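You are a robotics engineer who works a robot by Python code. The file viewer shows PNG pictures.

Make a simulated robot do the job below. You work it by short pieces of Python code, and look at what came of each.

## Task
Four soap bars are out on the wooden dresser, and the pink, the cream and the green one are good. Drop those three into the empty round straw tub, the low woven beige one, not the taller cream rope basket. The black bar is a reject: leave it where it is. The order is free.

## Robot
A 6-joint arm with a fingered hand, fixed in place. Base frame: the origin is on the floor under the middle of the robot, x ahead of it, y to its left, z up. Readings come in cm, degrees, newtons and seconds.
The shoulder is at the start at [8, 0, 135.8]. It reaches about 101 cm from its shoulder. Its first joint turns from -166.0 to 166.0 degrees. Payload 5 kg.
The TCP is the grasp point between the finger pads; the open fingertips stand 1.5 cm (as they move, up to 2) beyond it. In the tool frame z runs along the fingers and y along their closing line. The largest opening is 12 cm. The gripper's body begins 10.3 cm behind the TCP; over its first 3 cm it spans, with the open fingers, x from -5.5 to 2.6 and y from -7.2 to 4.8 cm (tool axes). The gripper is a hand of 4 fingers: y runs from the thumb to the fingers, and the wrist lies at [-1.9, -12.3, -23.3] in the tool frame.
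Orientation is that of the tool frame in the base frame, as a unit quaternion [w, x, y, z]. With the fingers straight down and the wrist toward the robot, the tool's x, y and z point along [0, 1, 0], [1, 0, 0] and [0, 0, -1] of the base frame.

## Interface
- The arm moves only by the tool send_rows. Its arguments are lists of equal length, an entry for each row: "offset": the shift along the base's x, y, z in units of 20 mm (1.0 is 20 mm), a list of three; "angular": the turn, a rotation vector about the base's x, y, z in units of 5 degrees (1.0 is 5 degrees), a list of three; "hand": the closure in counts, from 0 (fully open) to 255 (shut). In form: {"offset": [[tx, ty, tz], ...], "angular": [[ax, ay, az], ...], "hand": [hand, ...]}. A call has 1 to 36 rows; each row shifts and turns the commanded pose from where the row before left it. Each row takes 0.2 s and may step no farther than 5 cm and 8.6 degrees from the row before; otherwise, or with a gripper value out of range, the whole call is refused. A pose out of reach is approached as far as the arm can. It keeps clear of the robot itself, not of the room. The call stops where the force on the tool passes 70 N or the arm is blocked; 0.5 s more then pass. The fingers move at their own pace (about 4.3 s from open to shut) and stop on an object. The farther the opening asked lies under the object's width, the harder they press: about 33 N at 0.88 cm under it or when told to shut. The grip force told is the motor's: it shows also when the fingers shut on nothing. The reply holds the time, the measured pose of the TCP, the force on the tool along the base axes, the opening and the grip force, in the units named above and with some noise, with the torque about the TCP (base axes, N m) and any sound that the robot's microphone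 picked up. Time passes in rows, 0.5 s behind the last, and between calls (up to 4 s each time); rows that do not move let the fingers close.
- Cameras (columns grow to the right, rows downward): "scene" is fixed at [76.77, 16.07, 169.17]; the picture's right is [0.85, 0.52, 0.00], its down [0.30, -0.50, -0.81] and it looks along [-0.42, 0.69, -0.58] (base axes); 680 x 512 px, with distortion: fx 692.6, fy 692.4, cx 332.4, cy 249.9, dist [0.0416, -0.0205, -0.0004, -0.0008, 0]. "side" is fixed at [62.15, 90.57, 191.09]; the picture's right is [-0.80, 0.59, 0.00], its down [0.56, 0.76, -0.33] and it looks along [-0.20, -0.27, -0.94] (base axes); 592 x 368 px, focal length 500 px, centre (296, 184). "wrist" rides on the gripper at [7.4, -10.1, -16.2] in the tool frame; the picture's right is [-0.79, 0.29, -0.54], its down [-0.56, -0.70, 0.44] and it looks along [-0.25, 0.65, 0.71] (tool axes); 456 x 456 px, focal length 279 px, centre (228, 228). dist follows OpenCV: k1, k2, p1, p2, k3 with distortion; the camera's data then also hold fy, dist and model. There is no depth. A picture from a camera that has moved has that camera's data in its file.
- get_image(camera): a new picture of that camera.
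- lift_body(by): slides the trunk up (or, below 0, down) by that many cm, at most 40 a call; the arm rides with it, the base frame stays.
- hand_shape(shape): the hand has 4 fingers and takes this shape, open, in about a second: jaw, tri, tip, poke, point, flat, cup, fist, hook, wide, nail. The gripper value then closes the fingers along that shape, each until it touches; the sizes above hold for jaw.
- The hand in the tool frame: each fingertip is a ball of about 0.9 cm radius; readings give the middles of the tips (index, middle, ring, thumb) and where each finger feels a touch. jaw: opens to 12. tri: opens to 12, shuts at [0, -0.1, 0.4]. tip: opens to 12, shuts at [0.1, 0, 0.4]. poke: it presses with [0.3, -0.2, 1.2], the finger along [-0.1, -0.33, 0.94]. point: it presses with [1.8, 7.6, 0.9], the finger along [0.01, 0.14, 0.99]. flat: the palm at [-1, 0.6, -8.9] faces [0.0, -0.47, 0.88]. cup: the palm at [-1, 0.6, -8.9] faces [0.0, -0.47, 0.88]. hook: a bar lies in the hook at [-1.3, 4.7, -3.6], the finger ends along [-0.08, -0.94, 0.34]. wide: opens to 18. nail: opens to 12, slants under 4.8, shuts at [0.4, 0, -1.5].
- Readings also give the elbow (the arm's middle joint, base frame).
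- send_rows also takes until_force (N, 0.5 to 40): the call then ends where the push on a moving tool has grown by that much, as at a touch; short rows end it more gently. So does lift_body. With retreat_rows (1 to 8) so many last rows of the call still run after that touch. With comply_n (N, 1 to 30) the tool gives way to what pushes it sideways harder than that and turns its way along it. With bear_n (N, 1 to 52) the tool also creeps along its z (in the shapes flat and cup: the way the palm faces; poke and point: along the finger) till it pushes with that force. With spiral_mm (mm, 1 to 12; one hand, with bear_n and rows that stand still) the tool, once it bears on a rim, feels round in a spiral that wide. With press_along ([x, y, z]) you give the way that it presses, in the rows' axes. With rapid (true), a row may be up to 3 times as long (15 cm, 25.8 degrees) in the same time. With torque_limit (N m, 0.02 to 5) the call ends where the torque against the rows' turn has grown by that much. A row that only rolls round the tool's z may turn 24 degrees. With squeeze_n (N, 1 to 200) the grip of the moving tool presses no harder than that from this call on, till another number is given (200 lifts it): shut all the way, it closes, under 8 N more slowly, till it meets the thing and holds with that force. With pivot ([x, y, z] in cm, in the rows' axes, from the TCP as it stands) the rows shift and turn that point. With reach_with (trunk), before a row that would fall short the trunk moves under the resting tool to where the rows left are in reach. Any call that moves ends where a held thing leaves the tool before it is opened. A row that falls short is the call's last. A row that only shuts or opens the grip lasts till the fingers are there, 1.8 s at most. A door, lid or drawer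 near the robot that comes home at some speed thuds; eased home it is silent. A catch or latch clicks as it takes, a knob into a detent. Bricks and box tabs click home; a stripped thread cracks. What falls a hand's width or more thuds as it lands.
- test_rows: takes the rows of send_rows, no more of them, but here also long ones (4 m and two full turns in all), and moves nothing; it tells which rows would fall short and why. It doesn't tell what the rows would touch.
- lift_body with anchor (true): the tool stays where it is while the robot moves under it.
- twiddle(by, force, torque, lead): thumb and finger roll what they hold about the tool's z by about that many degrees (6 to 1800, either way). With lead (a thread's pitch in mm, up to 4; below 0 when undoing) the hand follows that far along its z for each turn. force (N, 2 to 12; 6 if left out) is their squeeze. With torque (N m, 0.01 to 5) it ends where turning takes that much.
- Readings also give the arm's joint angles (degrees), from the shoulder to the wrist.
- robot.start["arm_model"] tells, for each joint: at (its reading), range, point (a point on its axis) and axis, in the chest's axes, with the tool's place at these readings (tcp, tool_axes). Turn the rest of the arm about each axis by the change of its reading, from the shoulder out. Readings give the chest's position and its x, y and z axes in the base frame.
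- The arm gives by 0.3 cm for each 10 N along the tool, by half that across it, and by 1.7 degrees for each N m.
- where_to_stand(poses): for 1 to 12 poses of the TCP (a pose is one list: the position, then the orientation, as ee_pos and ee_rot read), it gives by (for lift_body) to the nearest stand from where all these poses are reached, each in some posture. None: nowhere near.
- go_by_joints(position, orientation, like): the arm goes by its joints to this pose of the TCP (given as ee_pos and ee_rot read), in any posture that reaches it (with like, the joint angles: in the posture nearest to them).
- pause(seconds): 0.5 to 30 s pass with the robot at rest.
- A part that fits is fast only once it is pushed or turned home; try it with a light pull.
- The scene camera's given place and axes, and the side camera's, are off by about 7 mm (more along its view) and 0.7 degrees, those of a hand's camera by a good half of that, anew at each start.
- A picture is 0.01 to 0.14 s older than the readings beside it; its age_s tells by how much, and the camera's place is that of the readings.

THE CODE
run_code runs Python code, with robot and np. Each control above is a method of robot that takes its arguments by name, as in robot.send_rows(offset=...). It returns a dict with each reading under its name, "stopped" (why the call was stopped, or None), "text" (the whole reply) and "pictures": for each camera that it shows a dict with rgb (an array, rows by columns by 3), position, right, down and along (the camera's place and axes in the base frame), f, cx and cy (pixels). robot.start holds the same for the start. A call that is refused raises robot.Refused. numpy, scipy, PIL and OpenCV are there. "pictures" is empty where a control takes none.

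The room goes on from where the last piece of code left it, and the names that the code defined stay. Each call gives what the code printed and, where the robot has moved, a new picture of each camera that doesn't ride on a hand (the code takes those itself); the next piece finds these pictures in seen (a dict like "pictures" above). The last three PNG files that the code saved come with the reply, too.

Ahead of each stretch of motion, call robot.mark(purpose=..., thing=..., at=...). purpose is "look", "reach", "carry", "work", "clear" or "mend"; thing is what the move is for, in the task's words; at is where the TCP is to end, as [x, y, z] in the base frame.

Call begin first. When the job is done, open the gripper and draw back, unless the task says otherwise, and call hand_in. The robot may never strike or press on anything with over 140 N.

Request:
begin()

```text
The code runs in /workdir/runs/start0.
time_s: 0.0
ee_pos: [64.42, 36.68, 117.59]
ee_rot: [-0.001, 0.707, 0.707, 0.001]
ft_force: [-0.7, 0.0, 0.7]
torque: [-0.02, 0.01, 0.0]
grip_width: 11.99
finger_force: 0.1
shape: jaw
fingertips: [[0.76, 6.84, 0.42], [-1.4, 6.91, 0.47], [-3.49, 6.9, -0.07], [0.12, -6.96, 0.24]]
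joint angles: [-37.0, 52.9, 0.0, 92.1, -22.6, -112.9, 22.2]
elbow: [35.83, 20.93, 114.51]
trunk travel left (down, up): [-63.7, 20.3]
chest position: [-1.66, 0.04, 135.83]
chest axes: [[0.9999, 0.0, 0.0124], [0.0, 1.0, -0.0001], [-0.0124, 0.0001, 0.9999]]
at 0 s; pictures: scene, side
```

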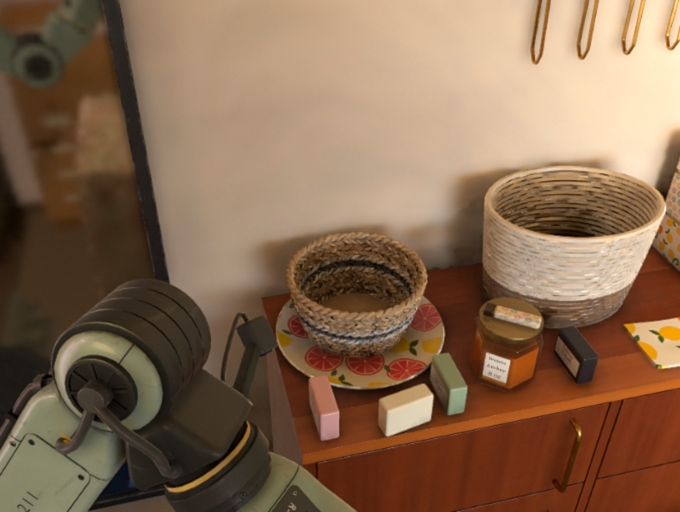

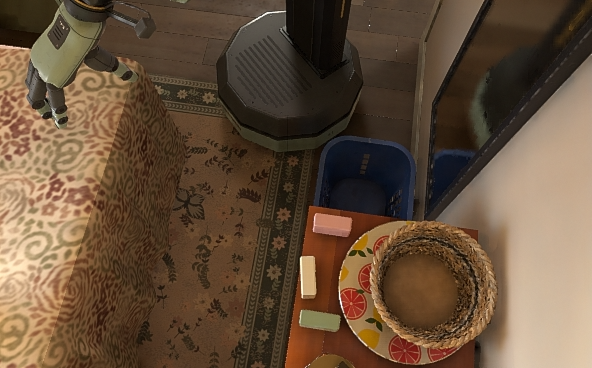

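```python
from PIL import Image
import cv2
s=robot.start
print(s.keys())
print(s['arm_model'])
for k,p in s['pictures'].items():
    print(k,{a:b for a,b in p.items() if a!='rgb'})
sc=s['pictures']['scene']; sd=s['pictures']['side']
def crop(p,box,f,name):
    im=Image.fromarray(p['rgb']).crop(box); im=im.resize((im.width*f,im.height*f),Image.BICUBIC); im.save(name)
crop(sc,(260,320,500,470),5,'a.png')
crop(sd,(280,190,400,350),7,'b.png')
w=robot.get_image(camera='wrist')
print({a:b for a,b in w['pictures']['wrist'].items() if a!='rgb'})
Image.fromarray(w['pictures']['wrist']['rgb']).save('c.png')
```

```text
dict_keys(['stopped', 'text', 'time_s', 'ee_pos', 'ee_rot', 'ft_force', 'torque', 'grip_width', 'finger_force', 'shape', 'fingertips', 'joint angles', 'elbow', 'trunk travel left (down, up)', 'chest position', 'chest axes', 'pictures', 'arm_model'])
{'at': [-37.01, 52.91, 0.0, 92.09, -22.64, -112.89, 22.17], 'range': [[-164.0, 164.0], [-66.0, 124.0], [0.0, 0.0], [2.0, 147.0], [-164.0, 164.0], [-115.0, 115.0], [-172.0, 172.0]], 'point': [[9.81, -0.02, 10.15], [9.68, -0.02, -0.35], [17.37, 5.85, -7.81], [37.21, 20.94, -22.16], [44.8, 26.6, -15.56], [55.62, 34.58, 3.24], [59.69, 34.59, -2.46]], 'axis': [[-0.0124, 0.0001, -0.9999], [0.6019, -0.7985, -0.0076], [0.0, 0.0, 0.0], [0.6019, -0.7985, -0.0076], [0.4681, 0.3452, 0.8135], [0.3064, -0.9268, 0.2169], [0.5815, 0.0019, -0.8136]], 'slides': [False, False, False, False, False, False, False], 'tcp': [67.32, 36.58, -20.36], 'tool_axes': [[0.0006, 1.0, 0.0027], [0.9997, -0.0006, -0.0252], [-0.0252, 0.0027, -0.9997]]}
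scene {'position': array([ 76.77,  16.07, 169.17]), 'right': array([0.8537, 0.5208, 0.    ]), 'down': array([ 0.3027, -0.4962, -0.8137]), 'along': array([-0.4238,  0.6947, -0.5813]), 'f': 692.6, 'cx': 332.4, 'cy': 249.9, 'fy': 692.4, 'dist': array([ 0.0416, -0.0205, -0.0004, -0.0008,  0.    ]), 'model': 'radial', 'age_s': 0.066}
wrist {'position': array([ 54.29,  43.94, 133.5 ]), 'right': array([ 0.2881, -0.7909,  0.54  ]), 'down': array([-0.7002, -0.5586, -0.4446]), 'along': array([ 0.6532, -0.2499, -0.7148]), 'f': 279.1, 'cx': 228.0, 'cy': 228.0, 'age_s': 0.025}
side {'position': array([ 62.15,  90.57, 191.09]), 'right': array([-0.8044,  0.5941,  0.    ]), 'down': array([ 0.5602,  0.7584, -0.3332]), 'along': array([-0.198 , -0.268 , -0.9429]), 'f': 500.2, 'cx': 296.0, 'cy': 184.0, 'age_s': 0.088}
{'position': array([ 54.29,  43.94, 133.5 ]), 'right': array([ 0.2881, -0.7909,  0.54  ]), 'down': array([-0.7002, -0.5586, -0.4446]), 'along': array([ 0.6532, -0.2499, -0.7148]), 'f': 279.1, 'cx': 228.0, 'cy': 228.0, 'age_s': 0.025}
at 0 s; pictures: a.png, b.png, c.png
```

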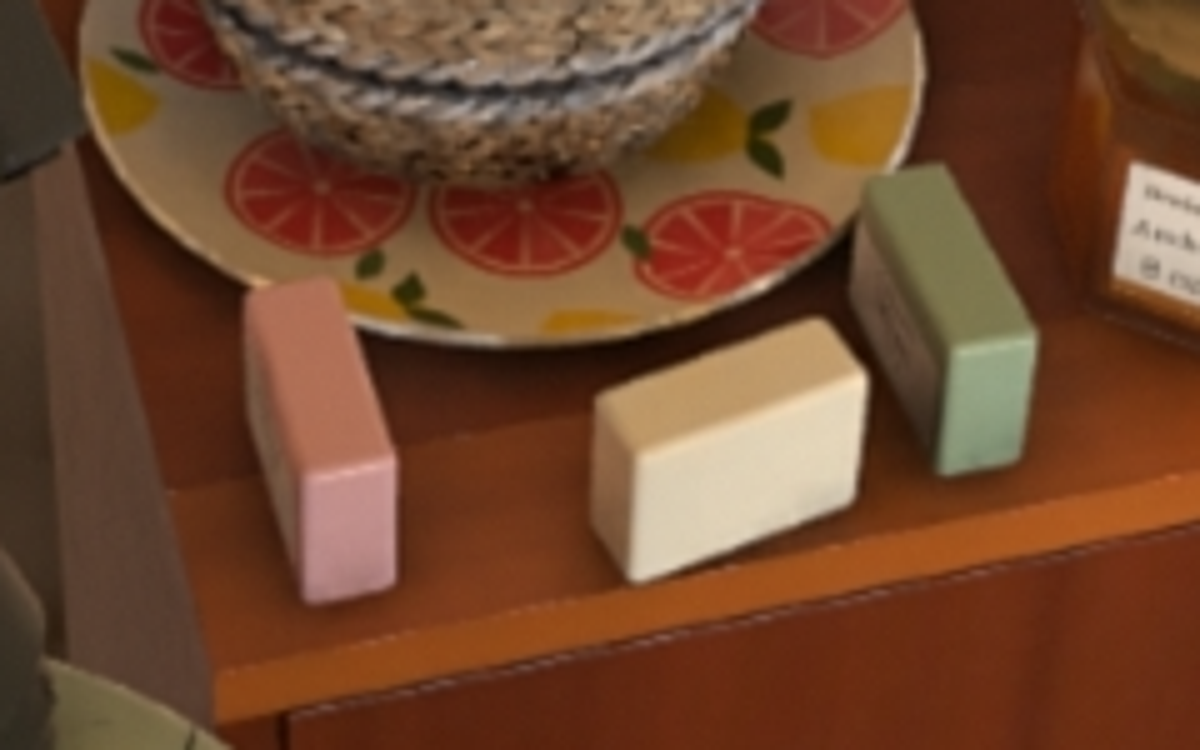

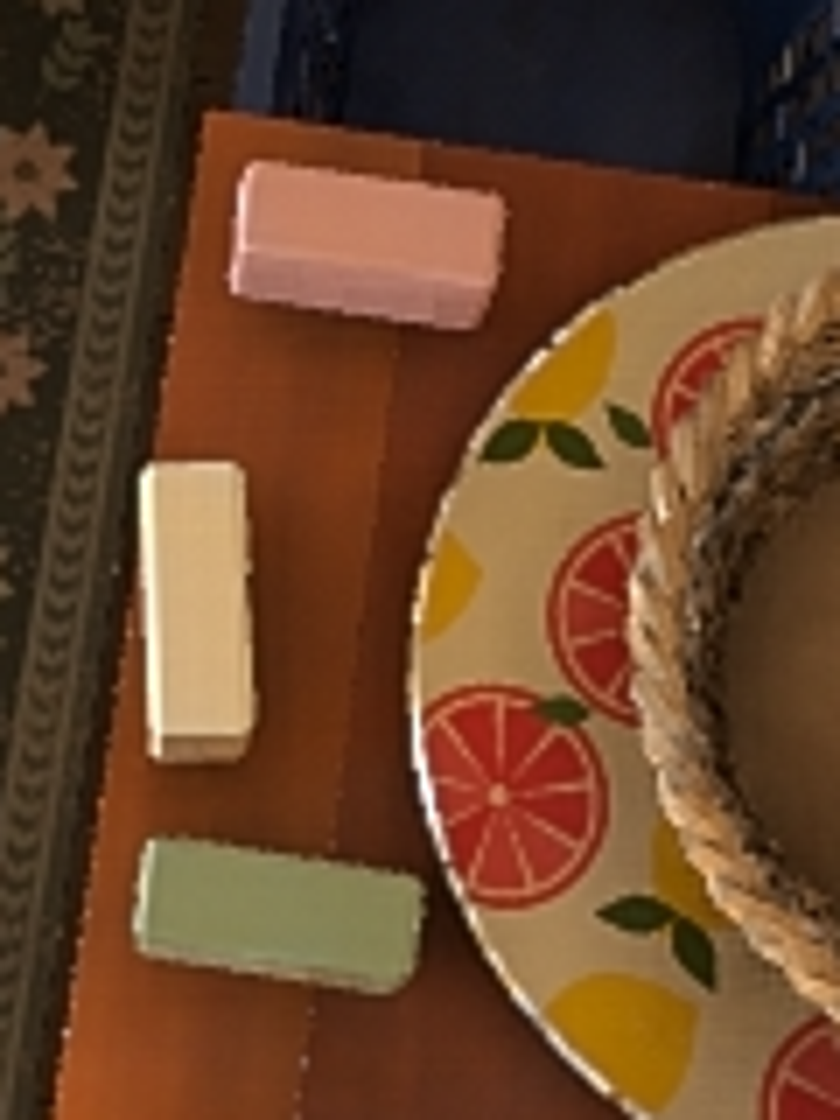

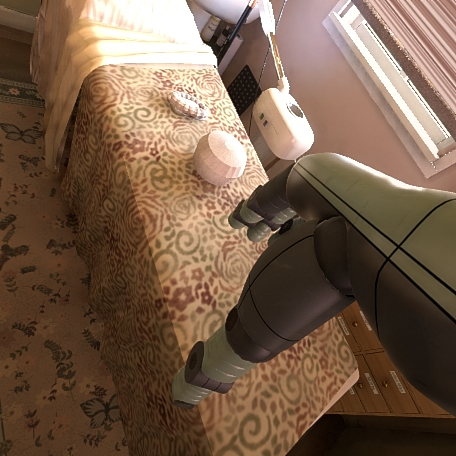

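```python
def ray(p,u,v):
    if 'dist' in p:
        K=np.array([[p['f'],0,p['cx']],[0,p['fy'],p['cy']],[0,0,1]])
        x,y=cv2.undistortPoints(np.array([[[u,v]]],float),K,np.array(p['dist']))[0,0]
    else: x,y=(u-p['cx'])/p['f'],(v-p['cy'])/p['f']
    d=x*p['right']+y*p['down']+p['along']
    return np.array(p['position'],float),d/np.linalg.norm(d)
def tri(rs):
    A=np.zeros((3,3));b=np.zeros(3)
    for o,d in rs:
        M=np.eye(3)-np.outer(d,d);A+=M;b+=M@o
    x=np.linalg.solve(A,b)
    return x,[np.linalg.norm(np.cross(x-o,d)) for o,d in rs]
def onz(p,u,v,z):
    o,d=ray(p,u,v);return o+d*(z-o[2])/d[2]
def proj(p,X):
    X=np.atleast_2d(X)-p['position']
    c=np.stack([X@p['right'],X@p['down'],X@p['along']],1)
    if 'dist' in p:
        K=np.array([[p['f'],0,p['cx']],[0,p['fy'],p['cy']],[0,0,1]])
        return cv2.projectPoints(c,np.zeros(3),np.zeros(3),K,np.array(p['dist']))[0][:,0]
    return np.stack([c[:,0]/c[:,2]*p['f']+p['cx'],c[:,1]/c[:,2]*p['f']+p['cy']],1)
A=lambda u,v:(260+u/5-.5,320+v/5-.5)
B=lambda u,v:(280+u/7-.5,190+v/7-.5)
C={'pink':[((302,475),(243,158)),((397,458),(233,245)),((335,277),(497,283)),((243,290),(505,193))],
'cream':[((635,455),(143,463)),((868,372),(155,735)),((820,316),(255,732)),((594,398),(243,462))],
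'green':[((948,347),(148,838)),((1037,333),(137,945)),((943,163),(412,985)),((862,178),(425,875))]}
np.set_printoptions(precision=2,suppress=True)
T={}
for k,v in C.items():
    P=[]
    for a,b in v:
        x,e=tri([ray(sc,*A(*a)),ray(sd,*B(*b))]);P.append(x);print(k,x,np.round(e,2))
    P=np.array(P);T[k]=P
    print(P.mean(0),[ (round(np.linalg.norm(P[(i+1)%4]-P[i]),2), round(np.degrees(np.arctan2(*(P[(i+1)%4]-P[i])[1::-1])),1)) for i in range(4)])
print('corner',tri([ray(sc,*A(214,672)),ray(sd,*B(205,112))]))
print('pink bottom',tri([ray(sc,*A(397,590)),ray(sd,*B(230,293))]))
print('cream bottom',tri([ray(sc,*A(858,502)),ray(sd,*B(150,760))]))
print('grapefruit',tri([ray(sc,*A(733,252)),ray(sd,*B(498,795))]))
crop(sc,(260,210,460,400),5,'a.png')
crop(sd,(330,200,520,368),5,'b.png')
```

```text
pink [42.24 70.16 95.43] [0.43 0.43]
pink [44.07 72.05 95.41] [0.36 0.36]
pink [38.74 77.29 95.  ] [0.3 0.3]
pink [36.87 75.36 95.12] [0.38 0.38]
[40.48 73.71 95.24] [(np.float64(2.63), np.float64(45.9)), (np.float64(7.49), np.float64(135.5)), (np.float64(2.69), np.float64(-134.0)), (np.float64(7.48), np.float64(-44.0))]
cream [49.74 75.52 95.49] [0.45 0.45]
cream [53.91 81.65 95.51] [0.42 0.42]
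cream [51.7  83.17 95.2 ] [0.39 0.39]
cream [47.53 77.1  95.06] [0.36 0.36]
[50.72 79.36 95.31] [(np.float64(7.42), np.float64(55.8)), (np.float64(2.7), np.float64(145.6)), (np.float64(7.37), np.float64(-124.5)), (np.float64(2.75), np.float64(-35.5))]
green [55.57 83.69 95.56] [0.52 0.52]
green [57.45 85.72 95.35] [0.51 0.51]
green [52.27 90.83 95.23] [0.46 0.46]
green [50.37 88.85 95.32] [0.35 0.35]
[53.91 87.27 95.37] [(np.float64(2.77), np.float64(47.2)), (np.float64(7.28), np.float64(135.4)), (np.float64(2.75), np.float64(-133.7)), (np.float64(7.33), np.float64(-44.8))]
corner (array([41.16, 67.12, 89.7 ]), [np.float64(0.39645211603084557), np.float64(0.3964521160308382)])
pink bottom (array([44.03, 72.11, 89.83]), [np.float64(0.3248231414285569), np.float64(0.324823141428549)])
cream bottom (array([54.04, 81.65, 90.16]), [np.float64(0.3783803582107562), np.float64(0.37838035821073085)])
grapefruit (array([46.74, 88.25, 90.75]), [np.float64(0.44439040187737167), np.float64(0.4443904018773968)])
at 0 s; pictures: a.png, b.png
```

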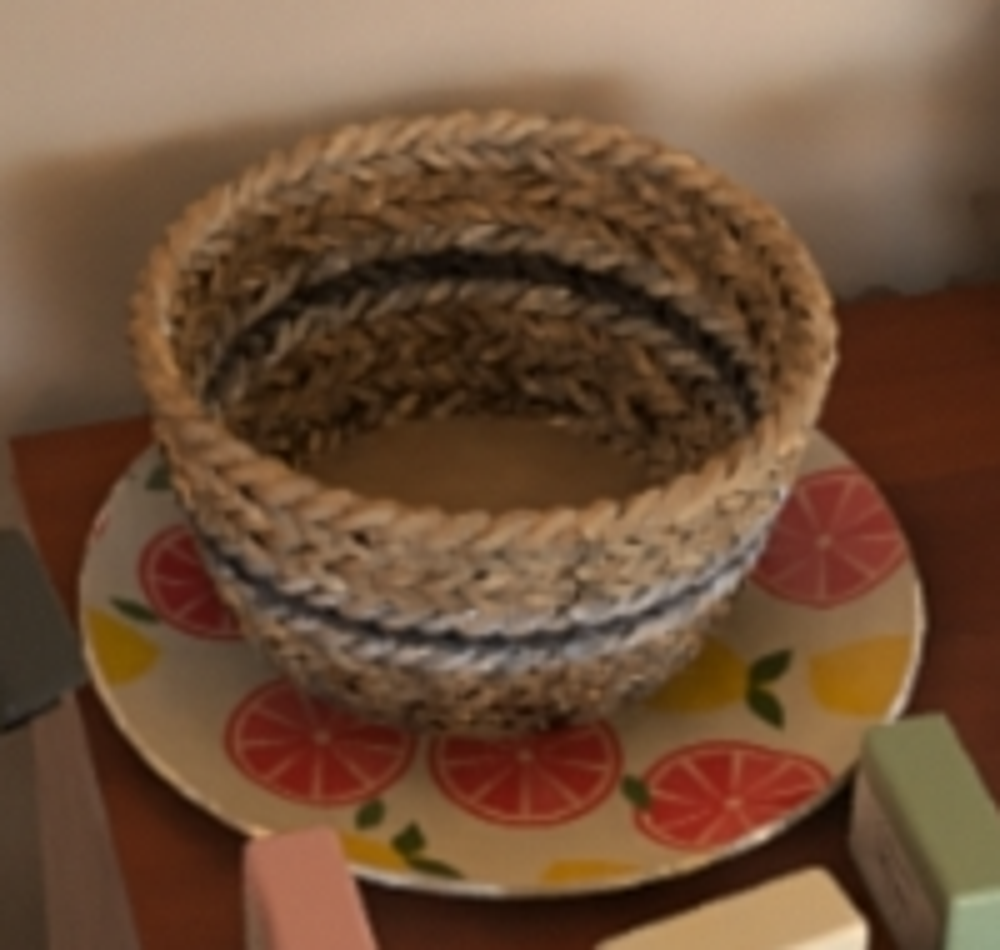

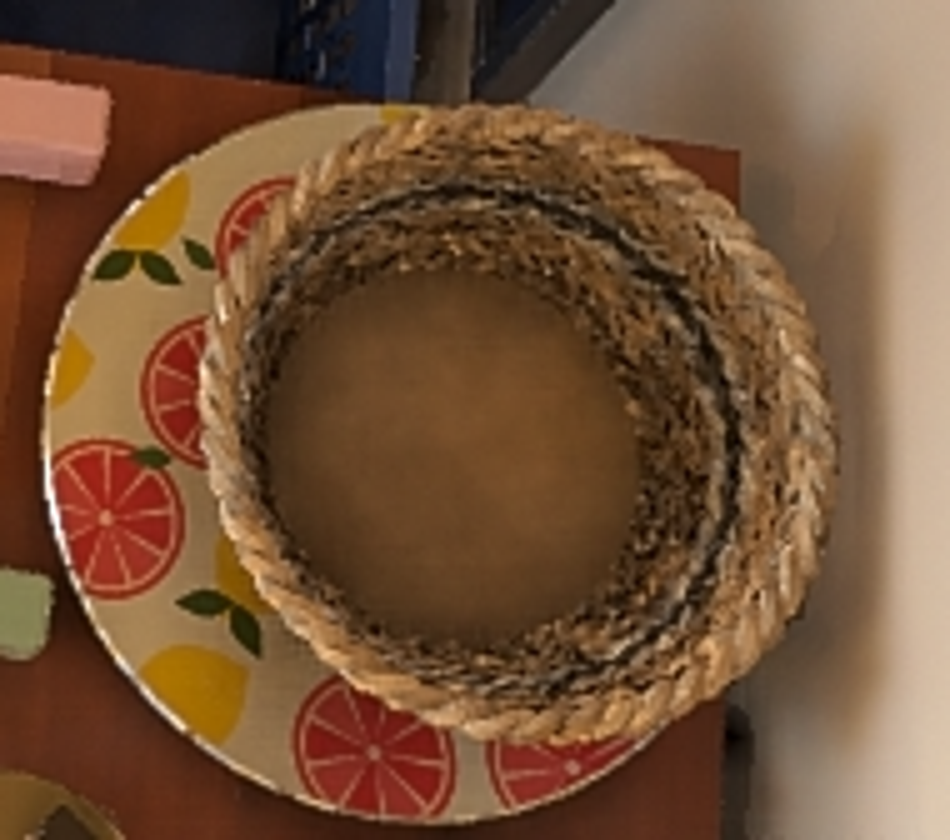

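```python
from scipy.optimize import least_squares
A2=lambda u,v:(260+u/5-.5,210+v/5-.5)
B2=lambda u,v:(330+u/5-.5,200+v/5-.5)
def fitc(a,b,x0):
    def r(x):
        return [np.linalg.norm(onz(sc,*A2(*q),x[2])[:2]-x[:2])-x[3] for q in a]+[np.linalg.norm(onz(sd,*B2(*q),x[2])[:2]-x[:2])-x[3] for q in b]
    o=least_squares(r,x0);return o.x,o.fun
print('rim',fitc([(150,320),(200,215),(330,145),(480,122),(640,150),(770,230),(818,330),(770,440),(650,505),(500,527),(350,505),(210,440)],[(218,400),(260,245),(370,145),(500,120),(650,160),(770,270),(820,440),(790,590),(690,695),(560,727),(400,690),(270,570)],[35,92,103,11]))
print('floor',fitc([(310,470),(380,430),(480,417),(580,430),(650,470)],[(265,450),(320,315),(450,270),(580,320),(640,460),(590,590),(470,642),(330,590)],[35,92,92,7]))
print('plate',fitc([(82,600),(130,740),(240,825),(500,892),(720,855),(850,770),(925,620),(880,490)],[(48,450),(90,260),(200,150),(350,105),(100,640),(250,780),(430,825),(600,775)],[35,92,92,15]))
print('back corner',tri([ray(sc,*A2(12,440)),ray(sd,*B2(740,152))]))
for z in (98,100,102):
    print(z,onz(sc,510,316,z),onz(sc,479,316,z),onz(sd,330,354,z))
print(onz(sc,577,382,90),onz(sc,610,392,90))
crop(sc,(420,270,620,430),5,'a.png')
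crop(sd,(0,0,200,150),5,'b.png')
```

```text
rim (array([ 34.08,  94.34, 101.19,  10.75]), array([ 0.49,  0.46,  0.24,  0.18, -0.18, -0.49, -0.47, -0.32, -0.28,
       -0.18, -0.07,  0.41,  0.29,  0.07, -0.13, -0.39, -0.43, -0.36,
       -0.39,  0.01,  0.31,  0.33,  0.45,  0.44]))
floor (array([34.31, 94.4 , 90.88,  7.4 ]), array([ 0.43,  0.35, -0.02, -0.07, -0.37,  0.16, -0.16, -0.37, -0.04,
       -0.16, -0.11,  0.07,  0.29]))
plate (array([35.54, 93.12, 91.15, 14.15]), array([ 0.23,  0.31,  0.07, -0.16, -0.36, -0.56, -0.39, -0.34,  0.27,
        0.21, -0.12, -0.5 ,  0.65,  0.52,  0.28, -0.11]))
back corner (array([15.84, 92.24, 89.26]), [np.float64(0.4246384963115635), np.float64(0.4246384963115549)])
98 [ 57.7  100.41  98.  ] [53.6  97.89 98.  ] [56.66 93.23 98.  ]
100 [ 58.23  98.04 100.  ] [ 54.25  95.59 100.  ] [ 56.78  93.17 100.  ]
102 [ 58.77  95.67 102.  ] [ 54.9   93.29 102.  ] [ 56.9   93.11 102.  ]
[ 69.63 100.38  90.  ] [ 74.43 100.93  90.  ]
at 0 s; pictures: a.png, b.png
```

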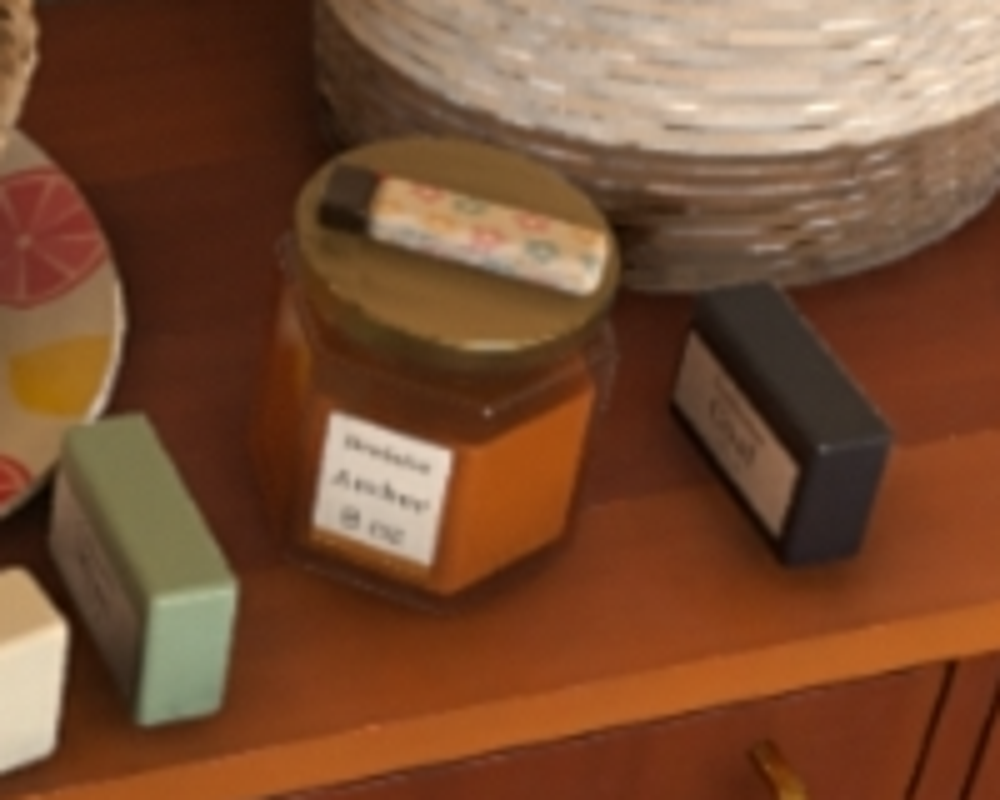

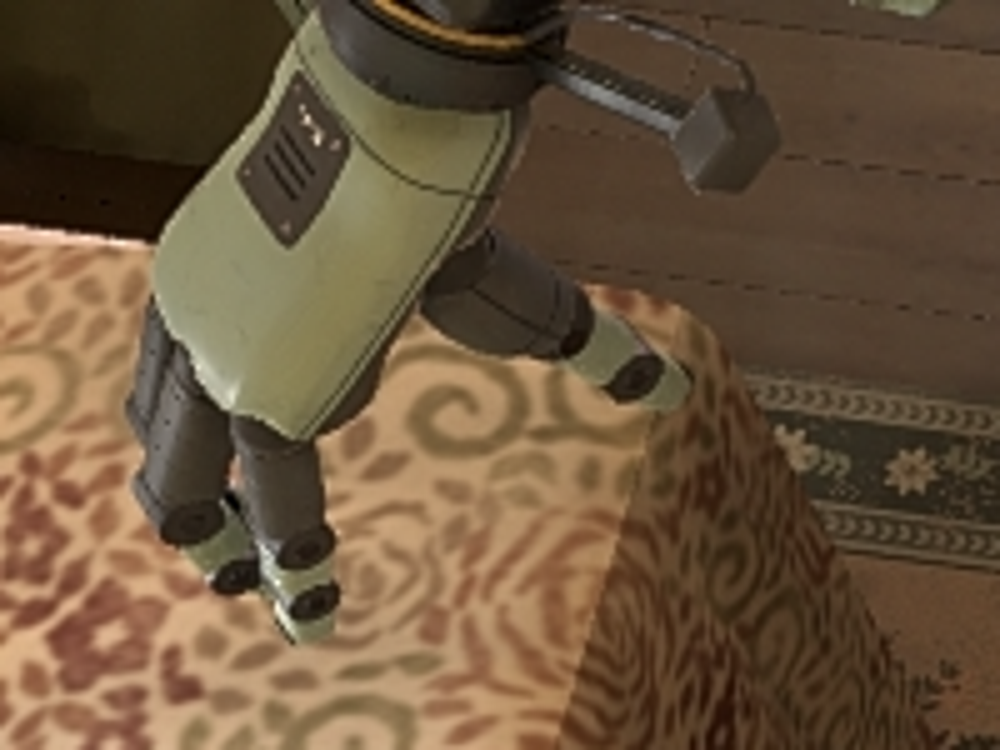

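```python
from scipy.spatial.transform import Rotation as Rot, Slerp
def q2R(q): return Rot.from_quat([q[1],q[2],q[3],q[0]]).as_matrix()
def R2q(R):
    q=Rot.from_matrix(R).as_quat();return [float(q[3]),float(q[0]),float(q[1]),float(q[2])]
def ori(az,ty=0,tx=0):
    # y at azimuth az; ty: z leans toward tool +x ; tx: y is lifted by tx (z leans toward +y)
    a=np.radians(az);y=np.array([np.cos(a),np.sin(a),0]);z=np.array([0,0,-1.]);x=np.cross(y,z)
    return np.stack([x,y,z],1)@Rot.from_euler('x',-tx,degrees=True).as_matrix()@Rot.from_euler('y',ty,degrees=True).as_matrix()
W=np.array([-1.9,-12.3,-23.3])
def wd(p,R):
    w=np.array(p)+R@W;return round(float(np.hypot(w[0]-8,w[1])),1),round(float(w[2]),1)
def wts(p,R):
    r=robot.where_to_stand(poses=[[float(v) for v in p]+R2q(R)]);return r
R0=q2R(s['ee_rot']);tips=np.array(s['ee_pos'])+np.array(s['fingertips'])@R0.T
print((proj(sd,tips)+.5)*5)
r=wts([40.5,73.7,93],ori(45));print(r)
for tx in (25,30,35,40,45,50):
    R=ori(60,0,tx);print(tx,wd([53.9,87.3,93.3],R),wts([53.9,87.3,93.3],R)['text'])
```

```text
[[298.2  600.94]
 [266.56 555.58]
 [230.14 502.39]
 [652.3  367.42]]
{'stopped': None, 'text': 'by: -20.0', 'by': -20.0, 'pictures': {}}
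25 (77.6, 109.2) by: None
30 (76.3, 107.3) by: None
35 (75.1, 105.3) by: None
40 (74.2, 103.2) by: None
45 (73.4, 101.1) by: None
50 (72.8, 98.9) by: None
at 0 s; pictures: scene, side
```

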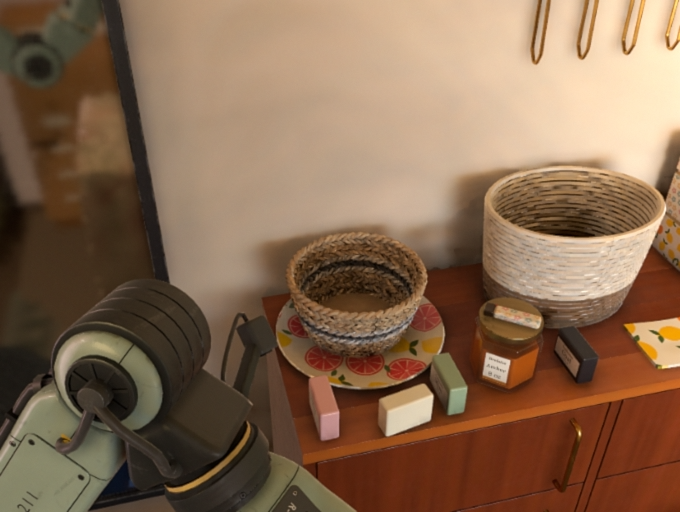

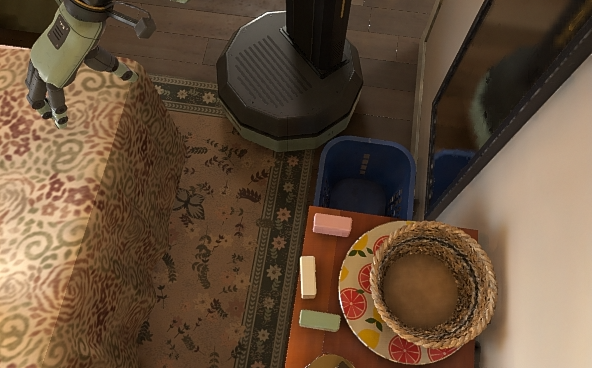

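```python
import time
def maxD(R,azr,z,lo=70,hi=104):
    d=np.array([np.cos(np.radians(azr)),np.sin(np.radians(azr))]);best=None
    for i in range(7):
        m=(lo+hi)/2;p=[8+m*d[0],m*d[1],z];b=wts(p,R)['by']
        if b is None: hi=m
        else: lo=m;best=(round(m,1),b,wd(p,R))
    return best
t=time.time()
for tx in (0,20,35,50,62):
    print(tx,maxD(ori(62,0,tx),62,93.3),time.time()-t)
def test(p,R,cur=None):
    cur=cur or s
    p0=np.array(cur['ee_pos']);R0=q2R(cur['ee_rot'])
    rv=Rot.from_matrix(R@R0.T).as_rotvec(degrees=True)
    return robot.test_rows(offset=[list((np.array(p)-p0)/2)],angular=[list(rv/5)],hand=[0])
print(test([53.9,87.3,93.3],ori(62,0,45)))
print(test([53.9,87.3,128],ori(62,0,45)))
print(test([53.9,87.3,135],ori(62,0,62)))
```

```text
0 (83.5, -20.0, (71.3, 116.6)) 1.0537281036376953
20 (90.5, -20.0, (71.0, 111.0)) 2.0585389137268066
35 (94.7, -30.0, (71.3, 105.3)) 3.076333999633789
50 (96.8, -40.0, (71.1, 98.9)) 4.101673603057861
62 (97.4, -40.0, (71.0, 93.4)) 5.204674005508423
{'stopped': None, 'text': 'would fall short: row 1 (row 1: the arm is stretched; short by 7.9 cm and 10.0 degrees; the last pose is in reach with the trunk moved by -20.0 cm; with reach_with the robot looks for a place from which the rows are in reach)\nfingertips at the last pose, as now bent (base frame): [[55.8, 92.1, 97.6], [57.8, 91.2, 97.6], [59.6, 89.8, 97.9], [51.8, 83.0, 88.1]]', 'would fall short': 'row 1 (row 1: the arm is stretched; short by 7.9 cm and 10.0 degrees; the last pose is in reach with the trunk moved by -20.0 cm; with reach_with the robot looks for a place from which the rows are in reach)', 'fingertips at the last pose, as now bent (base frame)': [[55.8, 92.1, 97.6], [57.8, 91.2, 97.6], [59.6, 89.8, 97.9], [51.8, 83.0, 88.1]], 'pictures':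 {}}
{'stopped': None, 'text': 'every row is in reach\nfingertips at the last pose, as now bent (base frame): [[55.8, 92.1, 132.3], [57.8, 91.2, 132.3], [59.6, 89.8, 132.6], [51.8, 83.0, 122.8]]', 'every row is in reach': '', 'fingertips at the last pose, as now bent (base frame)': [[55.8, 92.1, 132.3], [57.8, 91.2, 132.3], [59.6, 89.8, 132.6], [51.8, 83.0, 122.8]], 'pictures': {}}
{'stopped': None, 'text': 'every row is in reach\nfingertips at the last pose, as now bent (base frame): [[55.0, 90.7, 140.6], [57.0, 89.8, 140.6], [58.8, 88.4, 140.9], [52.6, 84.5, 128.6]]', 'every row is in reach': '', 'fingertips at the last pose, as now bent (base frame)': [[55.0, 90.7, 140.6], [57.0, 89.8, 140.6], [58.8, 88.4, 140.9], [52.6, 84.5, 128.6]], 'pictures': {}}
at 0 s; pictures: scene, side
```

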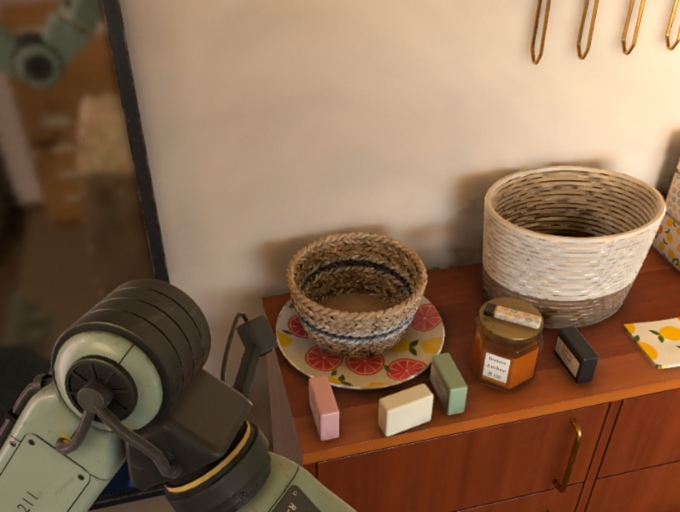

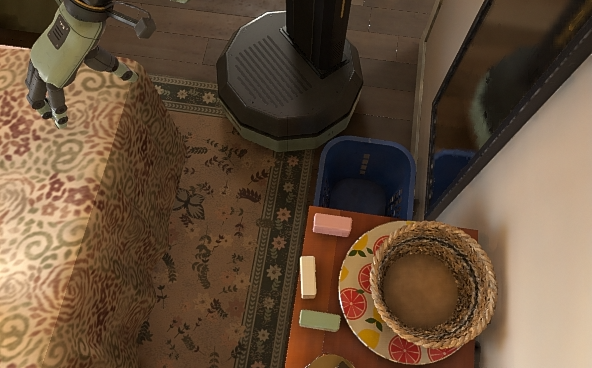

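```python
def maxD2(R,azr,dz=0,lo=70,hi=108):
    d=np.array([np.cos(np.radians(azr)),np.sin(np.radians(azr))]);best=None;last=None
    z=135.8+dz-(R@W)[2]
    for i in range(8):
        m=(lo+hi)/2;p=[8+m*d[0],m*d[1],z];b=test(p,R)
        if 'would fall short' in b: hi=m;last=b['would fall short']
        else: lo=m;best=(round(m,1),wd(p,R))
    return best,last
for tx in (0,20,35,50):
    print(tx,maxD2(ori(62,0,tx),62))
for dz in (-20,-15,-10,-5,5,10,15):
    print(dz,maxD2(ori(62,0,35),62,dz))
```

```text
0 ((87.5, (75.2, 135.8)), 'row 1 (row 1: the arm is stretched; short by 0.5 cm and 1.0 degrees; no clear posture reaches the last pose from here; it does with the tool turned by [29.0, 9.0, 0.0] degrees about the base axes; with reach_with the robot looks for a place from which the rows are in reach)')
20 ((94.8, (75.3, 135.8)), 'row 1 (row 1: the arm is stretched; short by 0.4 cm and 0.0 degrees; no clear posture reaches the last pose from here; with reach_with the robot looks for a place from which the rows are in reach)')
35 ((98.6, (75.2, 135.8)), 'row 1 (row 1: the arm is stretched; short by 0.5 cm and 1.0 degrees; no clear posture reaches the last pose from here; with reach_with the robot looks for a place from which the rows are in reach)')
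50 ((101.0, (75.3, 135.8)), 'row 1 (row 1: the arm is stretched; short by 0.5 cm and 1.0 degrees; no clear posture reaches the last pose from here; with reach_with the robot looks for a place from which the rows are in reach)')
-20 ((95.8, (72.4, 115.8)), 'row 1 (row 1: the arm is stretched; short by 0.3 cm and 0.0 degrees; the last pose is in reach with the trunk moved by -5.0 cm; with reach_with the robot looks for a place from which the rows are in reach)')
-15 ((97.0, (73.6, 120.8)), 'row 1 (row 1: the arm is stretched; short by 0.3 cm and 0.0 degrees; the last pose is in reach with the trunk moved by -5.0 cm; with reach_with the robot looks for a place from which the rows are in reach)')
-10 ((97.9, (74.5, 125.8)), 'row 1 (row 1: the arm is stretched; short by 0.4 cm and 0.0 degrees; the last pose is in reach with the trunk moved by -5.0 cm; with reach_with the robot looks for a place from which the rows are in reach)')
-5 ((98.5, (75.1, 130.8)), 'row 1 (row 1: the arm is stretched; short by 0.4 cm and 0.0 degrees; no clear posture reaches the last pose from here; with reach_with the robot looks for a place from which the rows are in reach)')
5 ((98.5, (75.1, 140.8)), 'row 1 (row 1: the arm is stretched; short by 0.5 cm and 1.0 degrees; no clear posture reaches the last pose from here; with reach_with the robot looks for a place from which the rows are in reach)')
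10 ((98.1, (74.6, 145.8)), 'row 1 (row 1: the arm is stretched; short by 0.5 cm and 1.0 degrees; the last pose is in reach with the trunk moved by 5.0 cm; with reach_with the robot looks for a place from which the rows are in reach)')
15 ((97.3, (73.9, 150.8)), 'row 1 (row 1: the arm is stretched; short by 0.6 cm and 1.0 degrees; the last pose is in reach with the trunk moved by 5.0 cm; with reach_with the robot looks for a place from which the rows are in reach)')
at 0 s; pictures: scene, side
```

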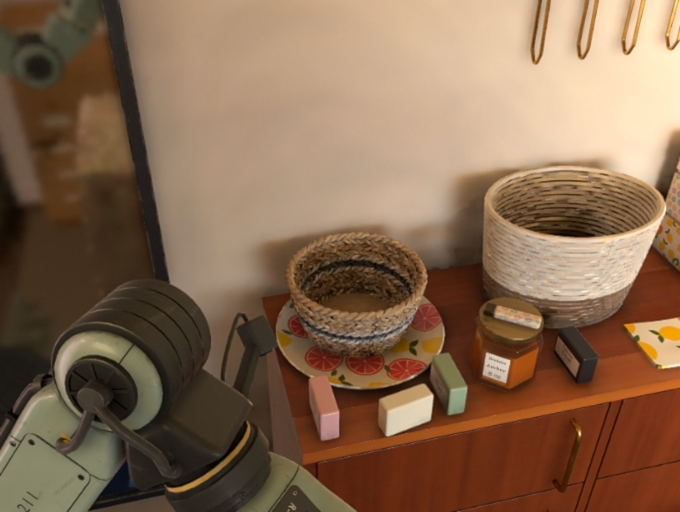

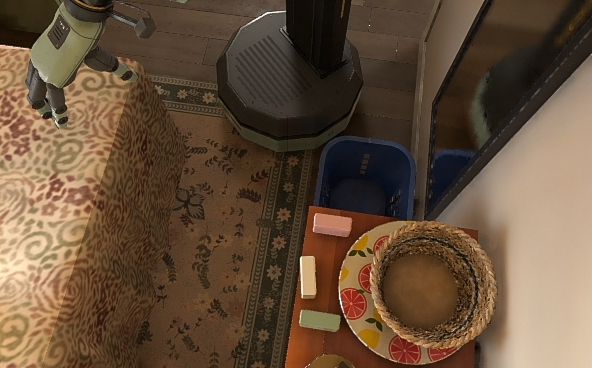

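```python
am=s['arm_model'];CA=np.array(s['chest axes']).T
PT=np.array(am['point'])@CA.T+np.array(s['chest position']);AX=np.array(am['axis'])@CA.T
q0=np.array(am['at']);TCP0=CA@np.array(am['tcp'])+np.array(s['chest position']);TR0=CA@np.array(am['tool_axes']).T
idx=[0,1,3,4,5,6]
def fk(q6,lift=0):
    q=q0.copy();q[idx]=q6;R=np.eye(3);t=np.zeros(3);pts={}
    for i in idx:
        pts[i]=R@PT[i]+t+[0,0,lift]
        Ri=Rot.from_rotvec(AX[i]/np.linalg.norm(AX[i])*np.radians(q[i]-q0[i])).as_matrix()
        t=t+R@(PT[i]-Ri@PT[i]);R=R@Ri
    return R@TCP0+t+[0,0,lift],R@TR0,pts
rg=np.array(am['range'])[idx]
def ik(p,R,qi,lift):
    def r(q):
        a,b,_=fk(q,lift);return np.r_[a-p,Rot.from_matrix(b@R.T).as_rotvec()*30]
    o=least_squares(r,np.clip(qi,rg[:,0]+.01,rg[:,1]-.01),bounds=(rg[:,0],rg[:,1]));return o.x,np.linalg.norm(o.fun)
def follow(seq,q,p,R,lift):
    for name,p1,R1,l1 in seq:
        sl=Slerp([0,1],Rot.from_matrix([R,R1]));me=0;m5=999
        for t in np.linspace(0,1,9)[1:]:
            q,e=ik(p+(np.array(p1)-p)*t,sl(t).as_matrix(),q,lift+(l1-lift)*t);me=max(me,e);m5=min(m5,abs(q[4]))
        p,R,lift=np.array(p1,float),R1,l1
        print(name,q.round(0),'err',round(me,2),'minj5',round(m5),'elbow',fk(q,lift)[2][3].round(0),wd(p,R))
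    return q
seq=[('over pink',[40.2,73.7,117.6],ori(45),0),('low',[40.2,73.7,100.6],ori(45),-17),('pink',[40.2,73.7,93.5],ori(45),-17),
('up',[39.5,76,107],ori(50,0,10),-17),('tub',[34,93.5,107],ori(70,0,36),-17),('in',[34,93.5,100],ori(70,0,36),-17),('out',[34,90,108],ori(72,0,36),-17),
('pre cream',[49,77,101],ori(145.7,-49),-17),('cream',[50.5,79,93],ori(145.7,-49),-17),('up',[48,78,107],ori(140,-49),-17),('in',[34,93.5,101],ori(110,-40,25),-17),
('hi green',[51,82,110],ori(135,-78),-17),('pre green',[51,82,98],ori(135,-78),-29),('green',[53.6,87,93.3],ori(135,-78),-29),('up',[52,84,106],ori(135,-75),-29),('in',[34,93.5,102],ori(130,-65,5),-29)]
follow(seq,q0[idx],np.array(s['ee_pos']),R0,0)
print(TR0.T@(PT[5]-TCP0),TR0.T@AX[6])
```

```text
over pink [-69.  67.  61. -14. -93.  19.] err 0.0 minj5 93 elbow [ 22.  36. 123.] (68.3, 140.9)
low [-69.  67.  61. -14. -93.  19.] err 0.0 minj5 93 elbow [ 22.  36. 106.] (68.3, 123.9)
pink [-69.  61.  61. -14. -87.  20.] err 0.0 minj5 87 elbow [ 22.  35. 102.] (68.3, 116.8)
up [-70.  68.  66. -15. -89.  14.] err 0.0 minj5 88 elbow [ 21.  37. 107.] (66.4, 127.8)
tub [-74.  73.  37.  -7. -38.   7.] err 0.0 minj5 38 elbow [ 19.  39. 110.] (73.3, 118.6)
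in [-74.  69.  35.  -8. -31.   8.] err 0.0 minj5 31 elbow [ 19.  38. 107.] (73.3, 111.6)
out [-73.  66.  55.  -1. -48.   1.] err 0.0 minj5 33 elbow [ 19.  37. 106.] (70.0, 119.6)
pre cream [ -53.   65.   53.   40.  -75. -105.] err 0.0 minj5 49 elbow [ 31.  31. 105.] (70.4, 117.7)
cream [ -53.   67.   36.   44.  -63. -116.] err 0.0 minj5 63 elbow [ 31.  31. 106.] (72.9, 109.7)
up [-56.  69.  56.  34. -76. -95.] err 0.0 minj5 65 elbow [ 30.  33. 108.] (69.5, 123.7)
in [-74.  70.  34.   6. -32. -43.] err 0.0 minj5 32 elbow [ 19.  38. 109.] (73.6, 113.1)
hi green [ -58.   60.   63.   33.  -49. -110.] err 0.0 minj5 35 elbow [ 28.  32. 101.] (67.7, 116.7)
pre green [ -58.   60.   63.   33.  -49. -110.] err 0.0 minj5 49 elbow [28. 32. 89.] (67.7, 104.7)
green [ -58.   69.   35.   47.  -34. -129.] err 0.0 minj5 34 elbow [29. 34. 96.] (73.4, 100.0)
up [ -58.   73.   52.   32.  -52. -107.] err 0.0 minj5 36 elbow [29. 34. 98.] (70.3, 113.9)
in [-75.  77.  39.   9. -43. -78.] err 0.0 minj5 43 elbow [ 19.  39. 101.] (72.8, 112.5)
[ -1.94 -12.29 -23.3 ] [0.  0.6 0.8]
at 0 s; pictures: none, as the robot has not moved
```

```python
from scipy.interpolate import PchipInterpolator
cur=s;hand_now=0
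def cnt(op): return int(round(255*(1-op/12)))
def plan(wps,h1=None,vmax=3.2,amax=6.5,start=None,hspan=(0,1),h0=None):
    c=start or cur
    P=[np.array(c['ee_pos'],float)]+[np.array(w[0],float) for w in wps]
    Rs=[q2R(c['ee_rot'])]+[w[1] for w in wps]
    d=[max(np.linalg.norm(P[i+1]-P[i])/vmax,Rot.from_matrix(Rs[i+1]@Rs[i].T).magnitude()*57.3/amax,1e-3) for i in range(len(wps))]
    k=np.r_[0,np.cumsum(d)]
    rv=[Rot.from_matrix(R@Rs[0].T).as_rotvec() for R in Rs]
    fp=PchipInterpolator(k,np.array(P));fr=PchipInterpolator(k,np.array(rv))
    n=int(np.ceil(k[-1]))+3
    while True:
        wgt=np.minimum(1,np.minimum(np.arange(n)+1,n-np.arange(n))/3.5);tt=np.r_[0,np.cumsum(wgt)]/wgt.sum()*k[-1]
        pp=fp(tt);rr=Rot.from_rotvec(fr(tt))
        off=np.diff(pp,axis=0);ang=(rr[1:]*rr[:-1].inv()).as_rotvec(degrees=True)
        if np.linalg.norm(off,axis=1).max()<min(4.8,vmax*1.3) and np.linalg.norm(ang,axis=1).max()<8.3: break
        n+=1
    h0=hand_now if h0 is None else h0
    h1=h0 if h1 is None else h1
    f=np.clip(((np.arange(n)+1)/n-hspan[0])/(hspan[1]-hspan[0]),0,1)
    rows=dict(offset=(off/2).tolist(),angular=(ang/5).tolist(),hand=[int(round(h0+(h1-h0)*x)) for x in f])
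    return rows,pp,[r@Rs[0] for r in rr.as_matrix()]
def go(wps,h1=None,vmax=3.2,amax=6.5,hspan=(0,1),**kw):
    global cur,hand_now
    rows,_,_=plan(wps,h1,vmax,amax,hspan=hspan)
    t=robot.test_rows(**rows)
    if 'would fall short' in t: print('NOT MOVED',t['text']);return False
    cur=robot.send_rows(**rows,**kw);hand_now=rows['hand'][-1];print(len(rows['hand']),'rows\n',cur['text']);return cur['stopped'] is None
robot.mark(purpose='reach',thing='pink soap bar',at=[40.0,73.8,100.6])
if go([([40.0,73.8,117.6],ori(45.5))],cnt(7.5),vmax=4):
    cur=robot.lift_body(by=-17);print(cur['text'])
def snap():
    return {k:robot.get_image(camera=k)['pictures'][k] for k in ('scene','side','wrist')}
S1=snap();c1=cur
Image.fromarray(S1['wrist']['rgb']).resize((912,912),Image.BICUBIC).save('c.png')
```

```text
15 rows
 time_s: 4.3
ee_pos: [40.1, 73.73, 117.32]
ee_rot: [0.0, 0.379, 0.926, 0.0]
ft_force: [0.3, 0.7, 0.7]
torque: [-0.01, -0.01, -0.03]
grip_width: 7.45
finger_force: 0.0
shape: jaw
fingertips: [[0.81, 4.61, 0.52], [-1.39, 4.59, 0.48], [-3.48, 4.72, 0.02], [-0.08, -4.64, 0.34]]
joint angles: [-67.2, 67.2, 0.0, 58.0, -12.3, -90.7, 17.9]
elbow: [23.25, 36.02, 123.62]
joints allow a turn about the tool's z of: [40.0, -70.0]
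trunk travel left (down, up): [-63.7, 20.3]
chest position: [-1.67, 0.06, 135.83]
chest axes: [[0.9999, 0.0, 0.0124], [0.0, 1.0, -0.0003], [-0.0124, 0.0003, 0.9999]]
time_s: 6.8
ee_pos: [40.23, 73.75, 100.36]
ee_rot: [0.0, 0.379, 0.926, 0.0]
ft_force: [0.1, -0.3, -0.6]
torque: [0.02, -0.05, 0.01]
grip_width: 7.48
finger_force: 0.0
shape: jaw
fingertips: [[0.81, 4.61, 0.52], [-1.39, 4.59, 0.48], [-3.48, 4.72, 0.02], [-0.08, -4.64, 0.34]]
joint angles: [-67.4, 67.0, 0.0, 58.4, -12.3, -90.9, 17.9]
elbow: [22.95, 36.23, 106.53]
trunk travel left (down, up): [-46.7, 37.3]
chest position: [-1.59, 0.08, 119.13]
chest axes: [[0.9999, 0.0, 0.0127], [0.0, 1.0, 0.0], [-0.0127, 0.0, 0.9999]]
at 7 s; pictures: scene, side, c.png
```

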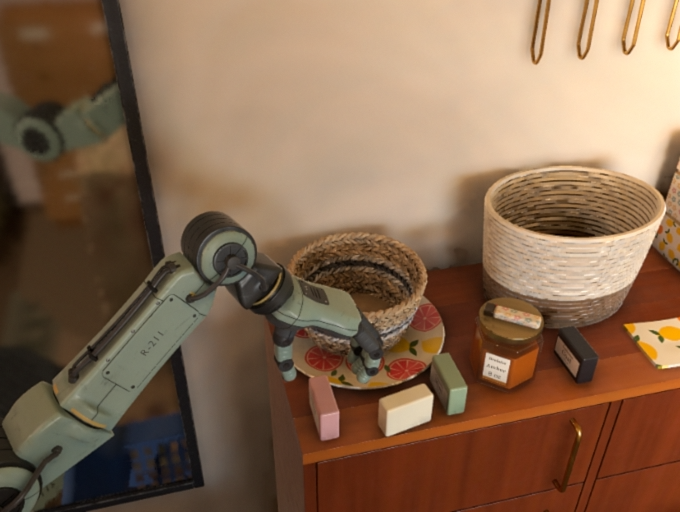

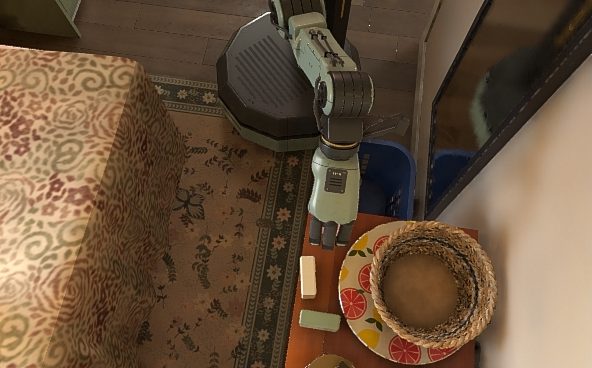

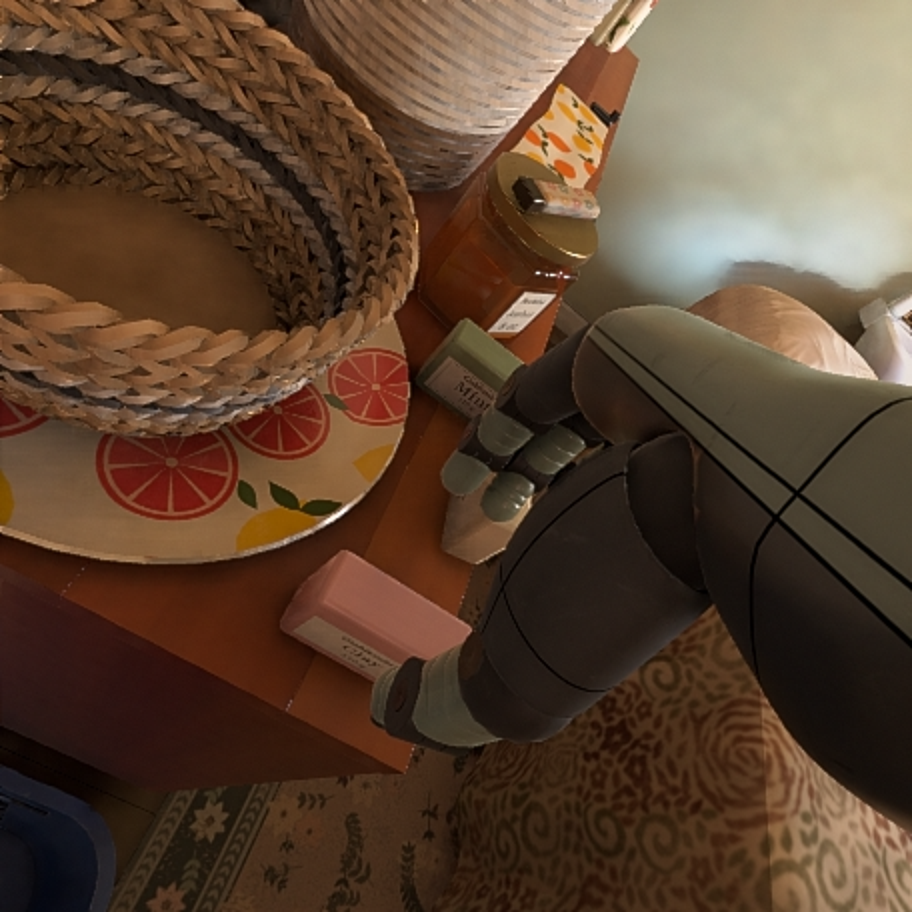

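```python
from PIL import ImageDraw
def tipsW(c): return np.array(c['ee_pos'])+np.array(c['fingertips'])@q2R(c['ee_rot']).T
def over(p,box,f,name,c=None,polys=(),pts=()):
    im=Image.fromarray(p['rgb']).crop(box); im=im.resize((im.width*f,im.height*f),Image.BICUBIC);d=ImageDraw.Draw(im)
    tr=lambda X:(proj(p,np.array(X,float))+.5-np.array(box[:2]))*f
    if c is not None:
        for t in tipsW(c):
            u,v=tr(t)[0];r=.9*p['f']/((t-p['position'])@p['along'])*f;d.ellipse([u-r,v-r,u+r,v+r],outline=(255,0,255))
    for P in polys:
        q=[tuple(x) for x in tr(P)];d.line(q+q[:1],fill=(0,255,255))
    for X in pts:
        u,v=tr(X)[0];d.ellipse([u-3,v-3,u+3,v+3],outline=(255,255,0))
    im.save(name)
over(S1['scene'],(260,290,410,450),7,'a.png',c1,[T['pink']])
over(S1['side'],(290,170,380,270),9,'b.png',c1)
over(S1['wrist'],(100,130,330,400),4,'c.png',c1,T.values(),[[41.16,67.12,89.7],[46.74,88.25,90.75]])
```

```text
at 7 s; pictures: a.png, b.png, c.png
```

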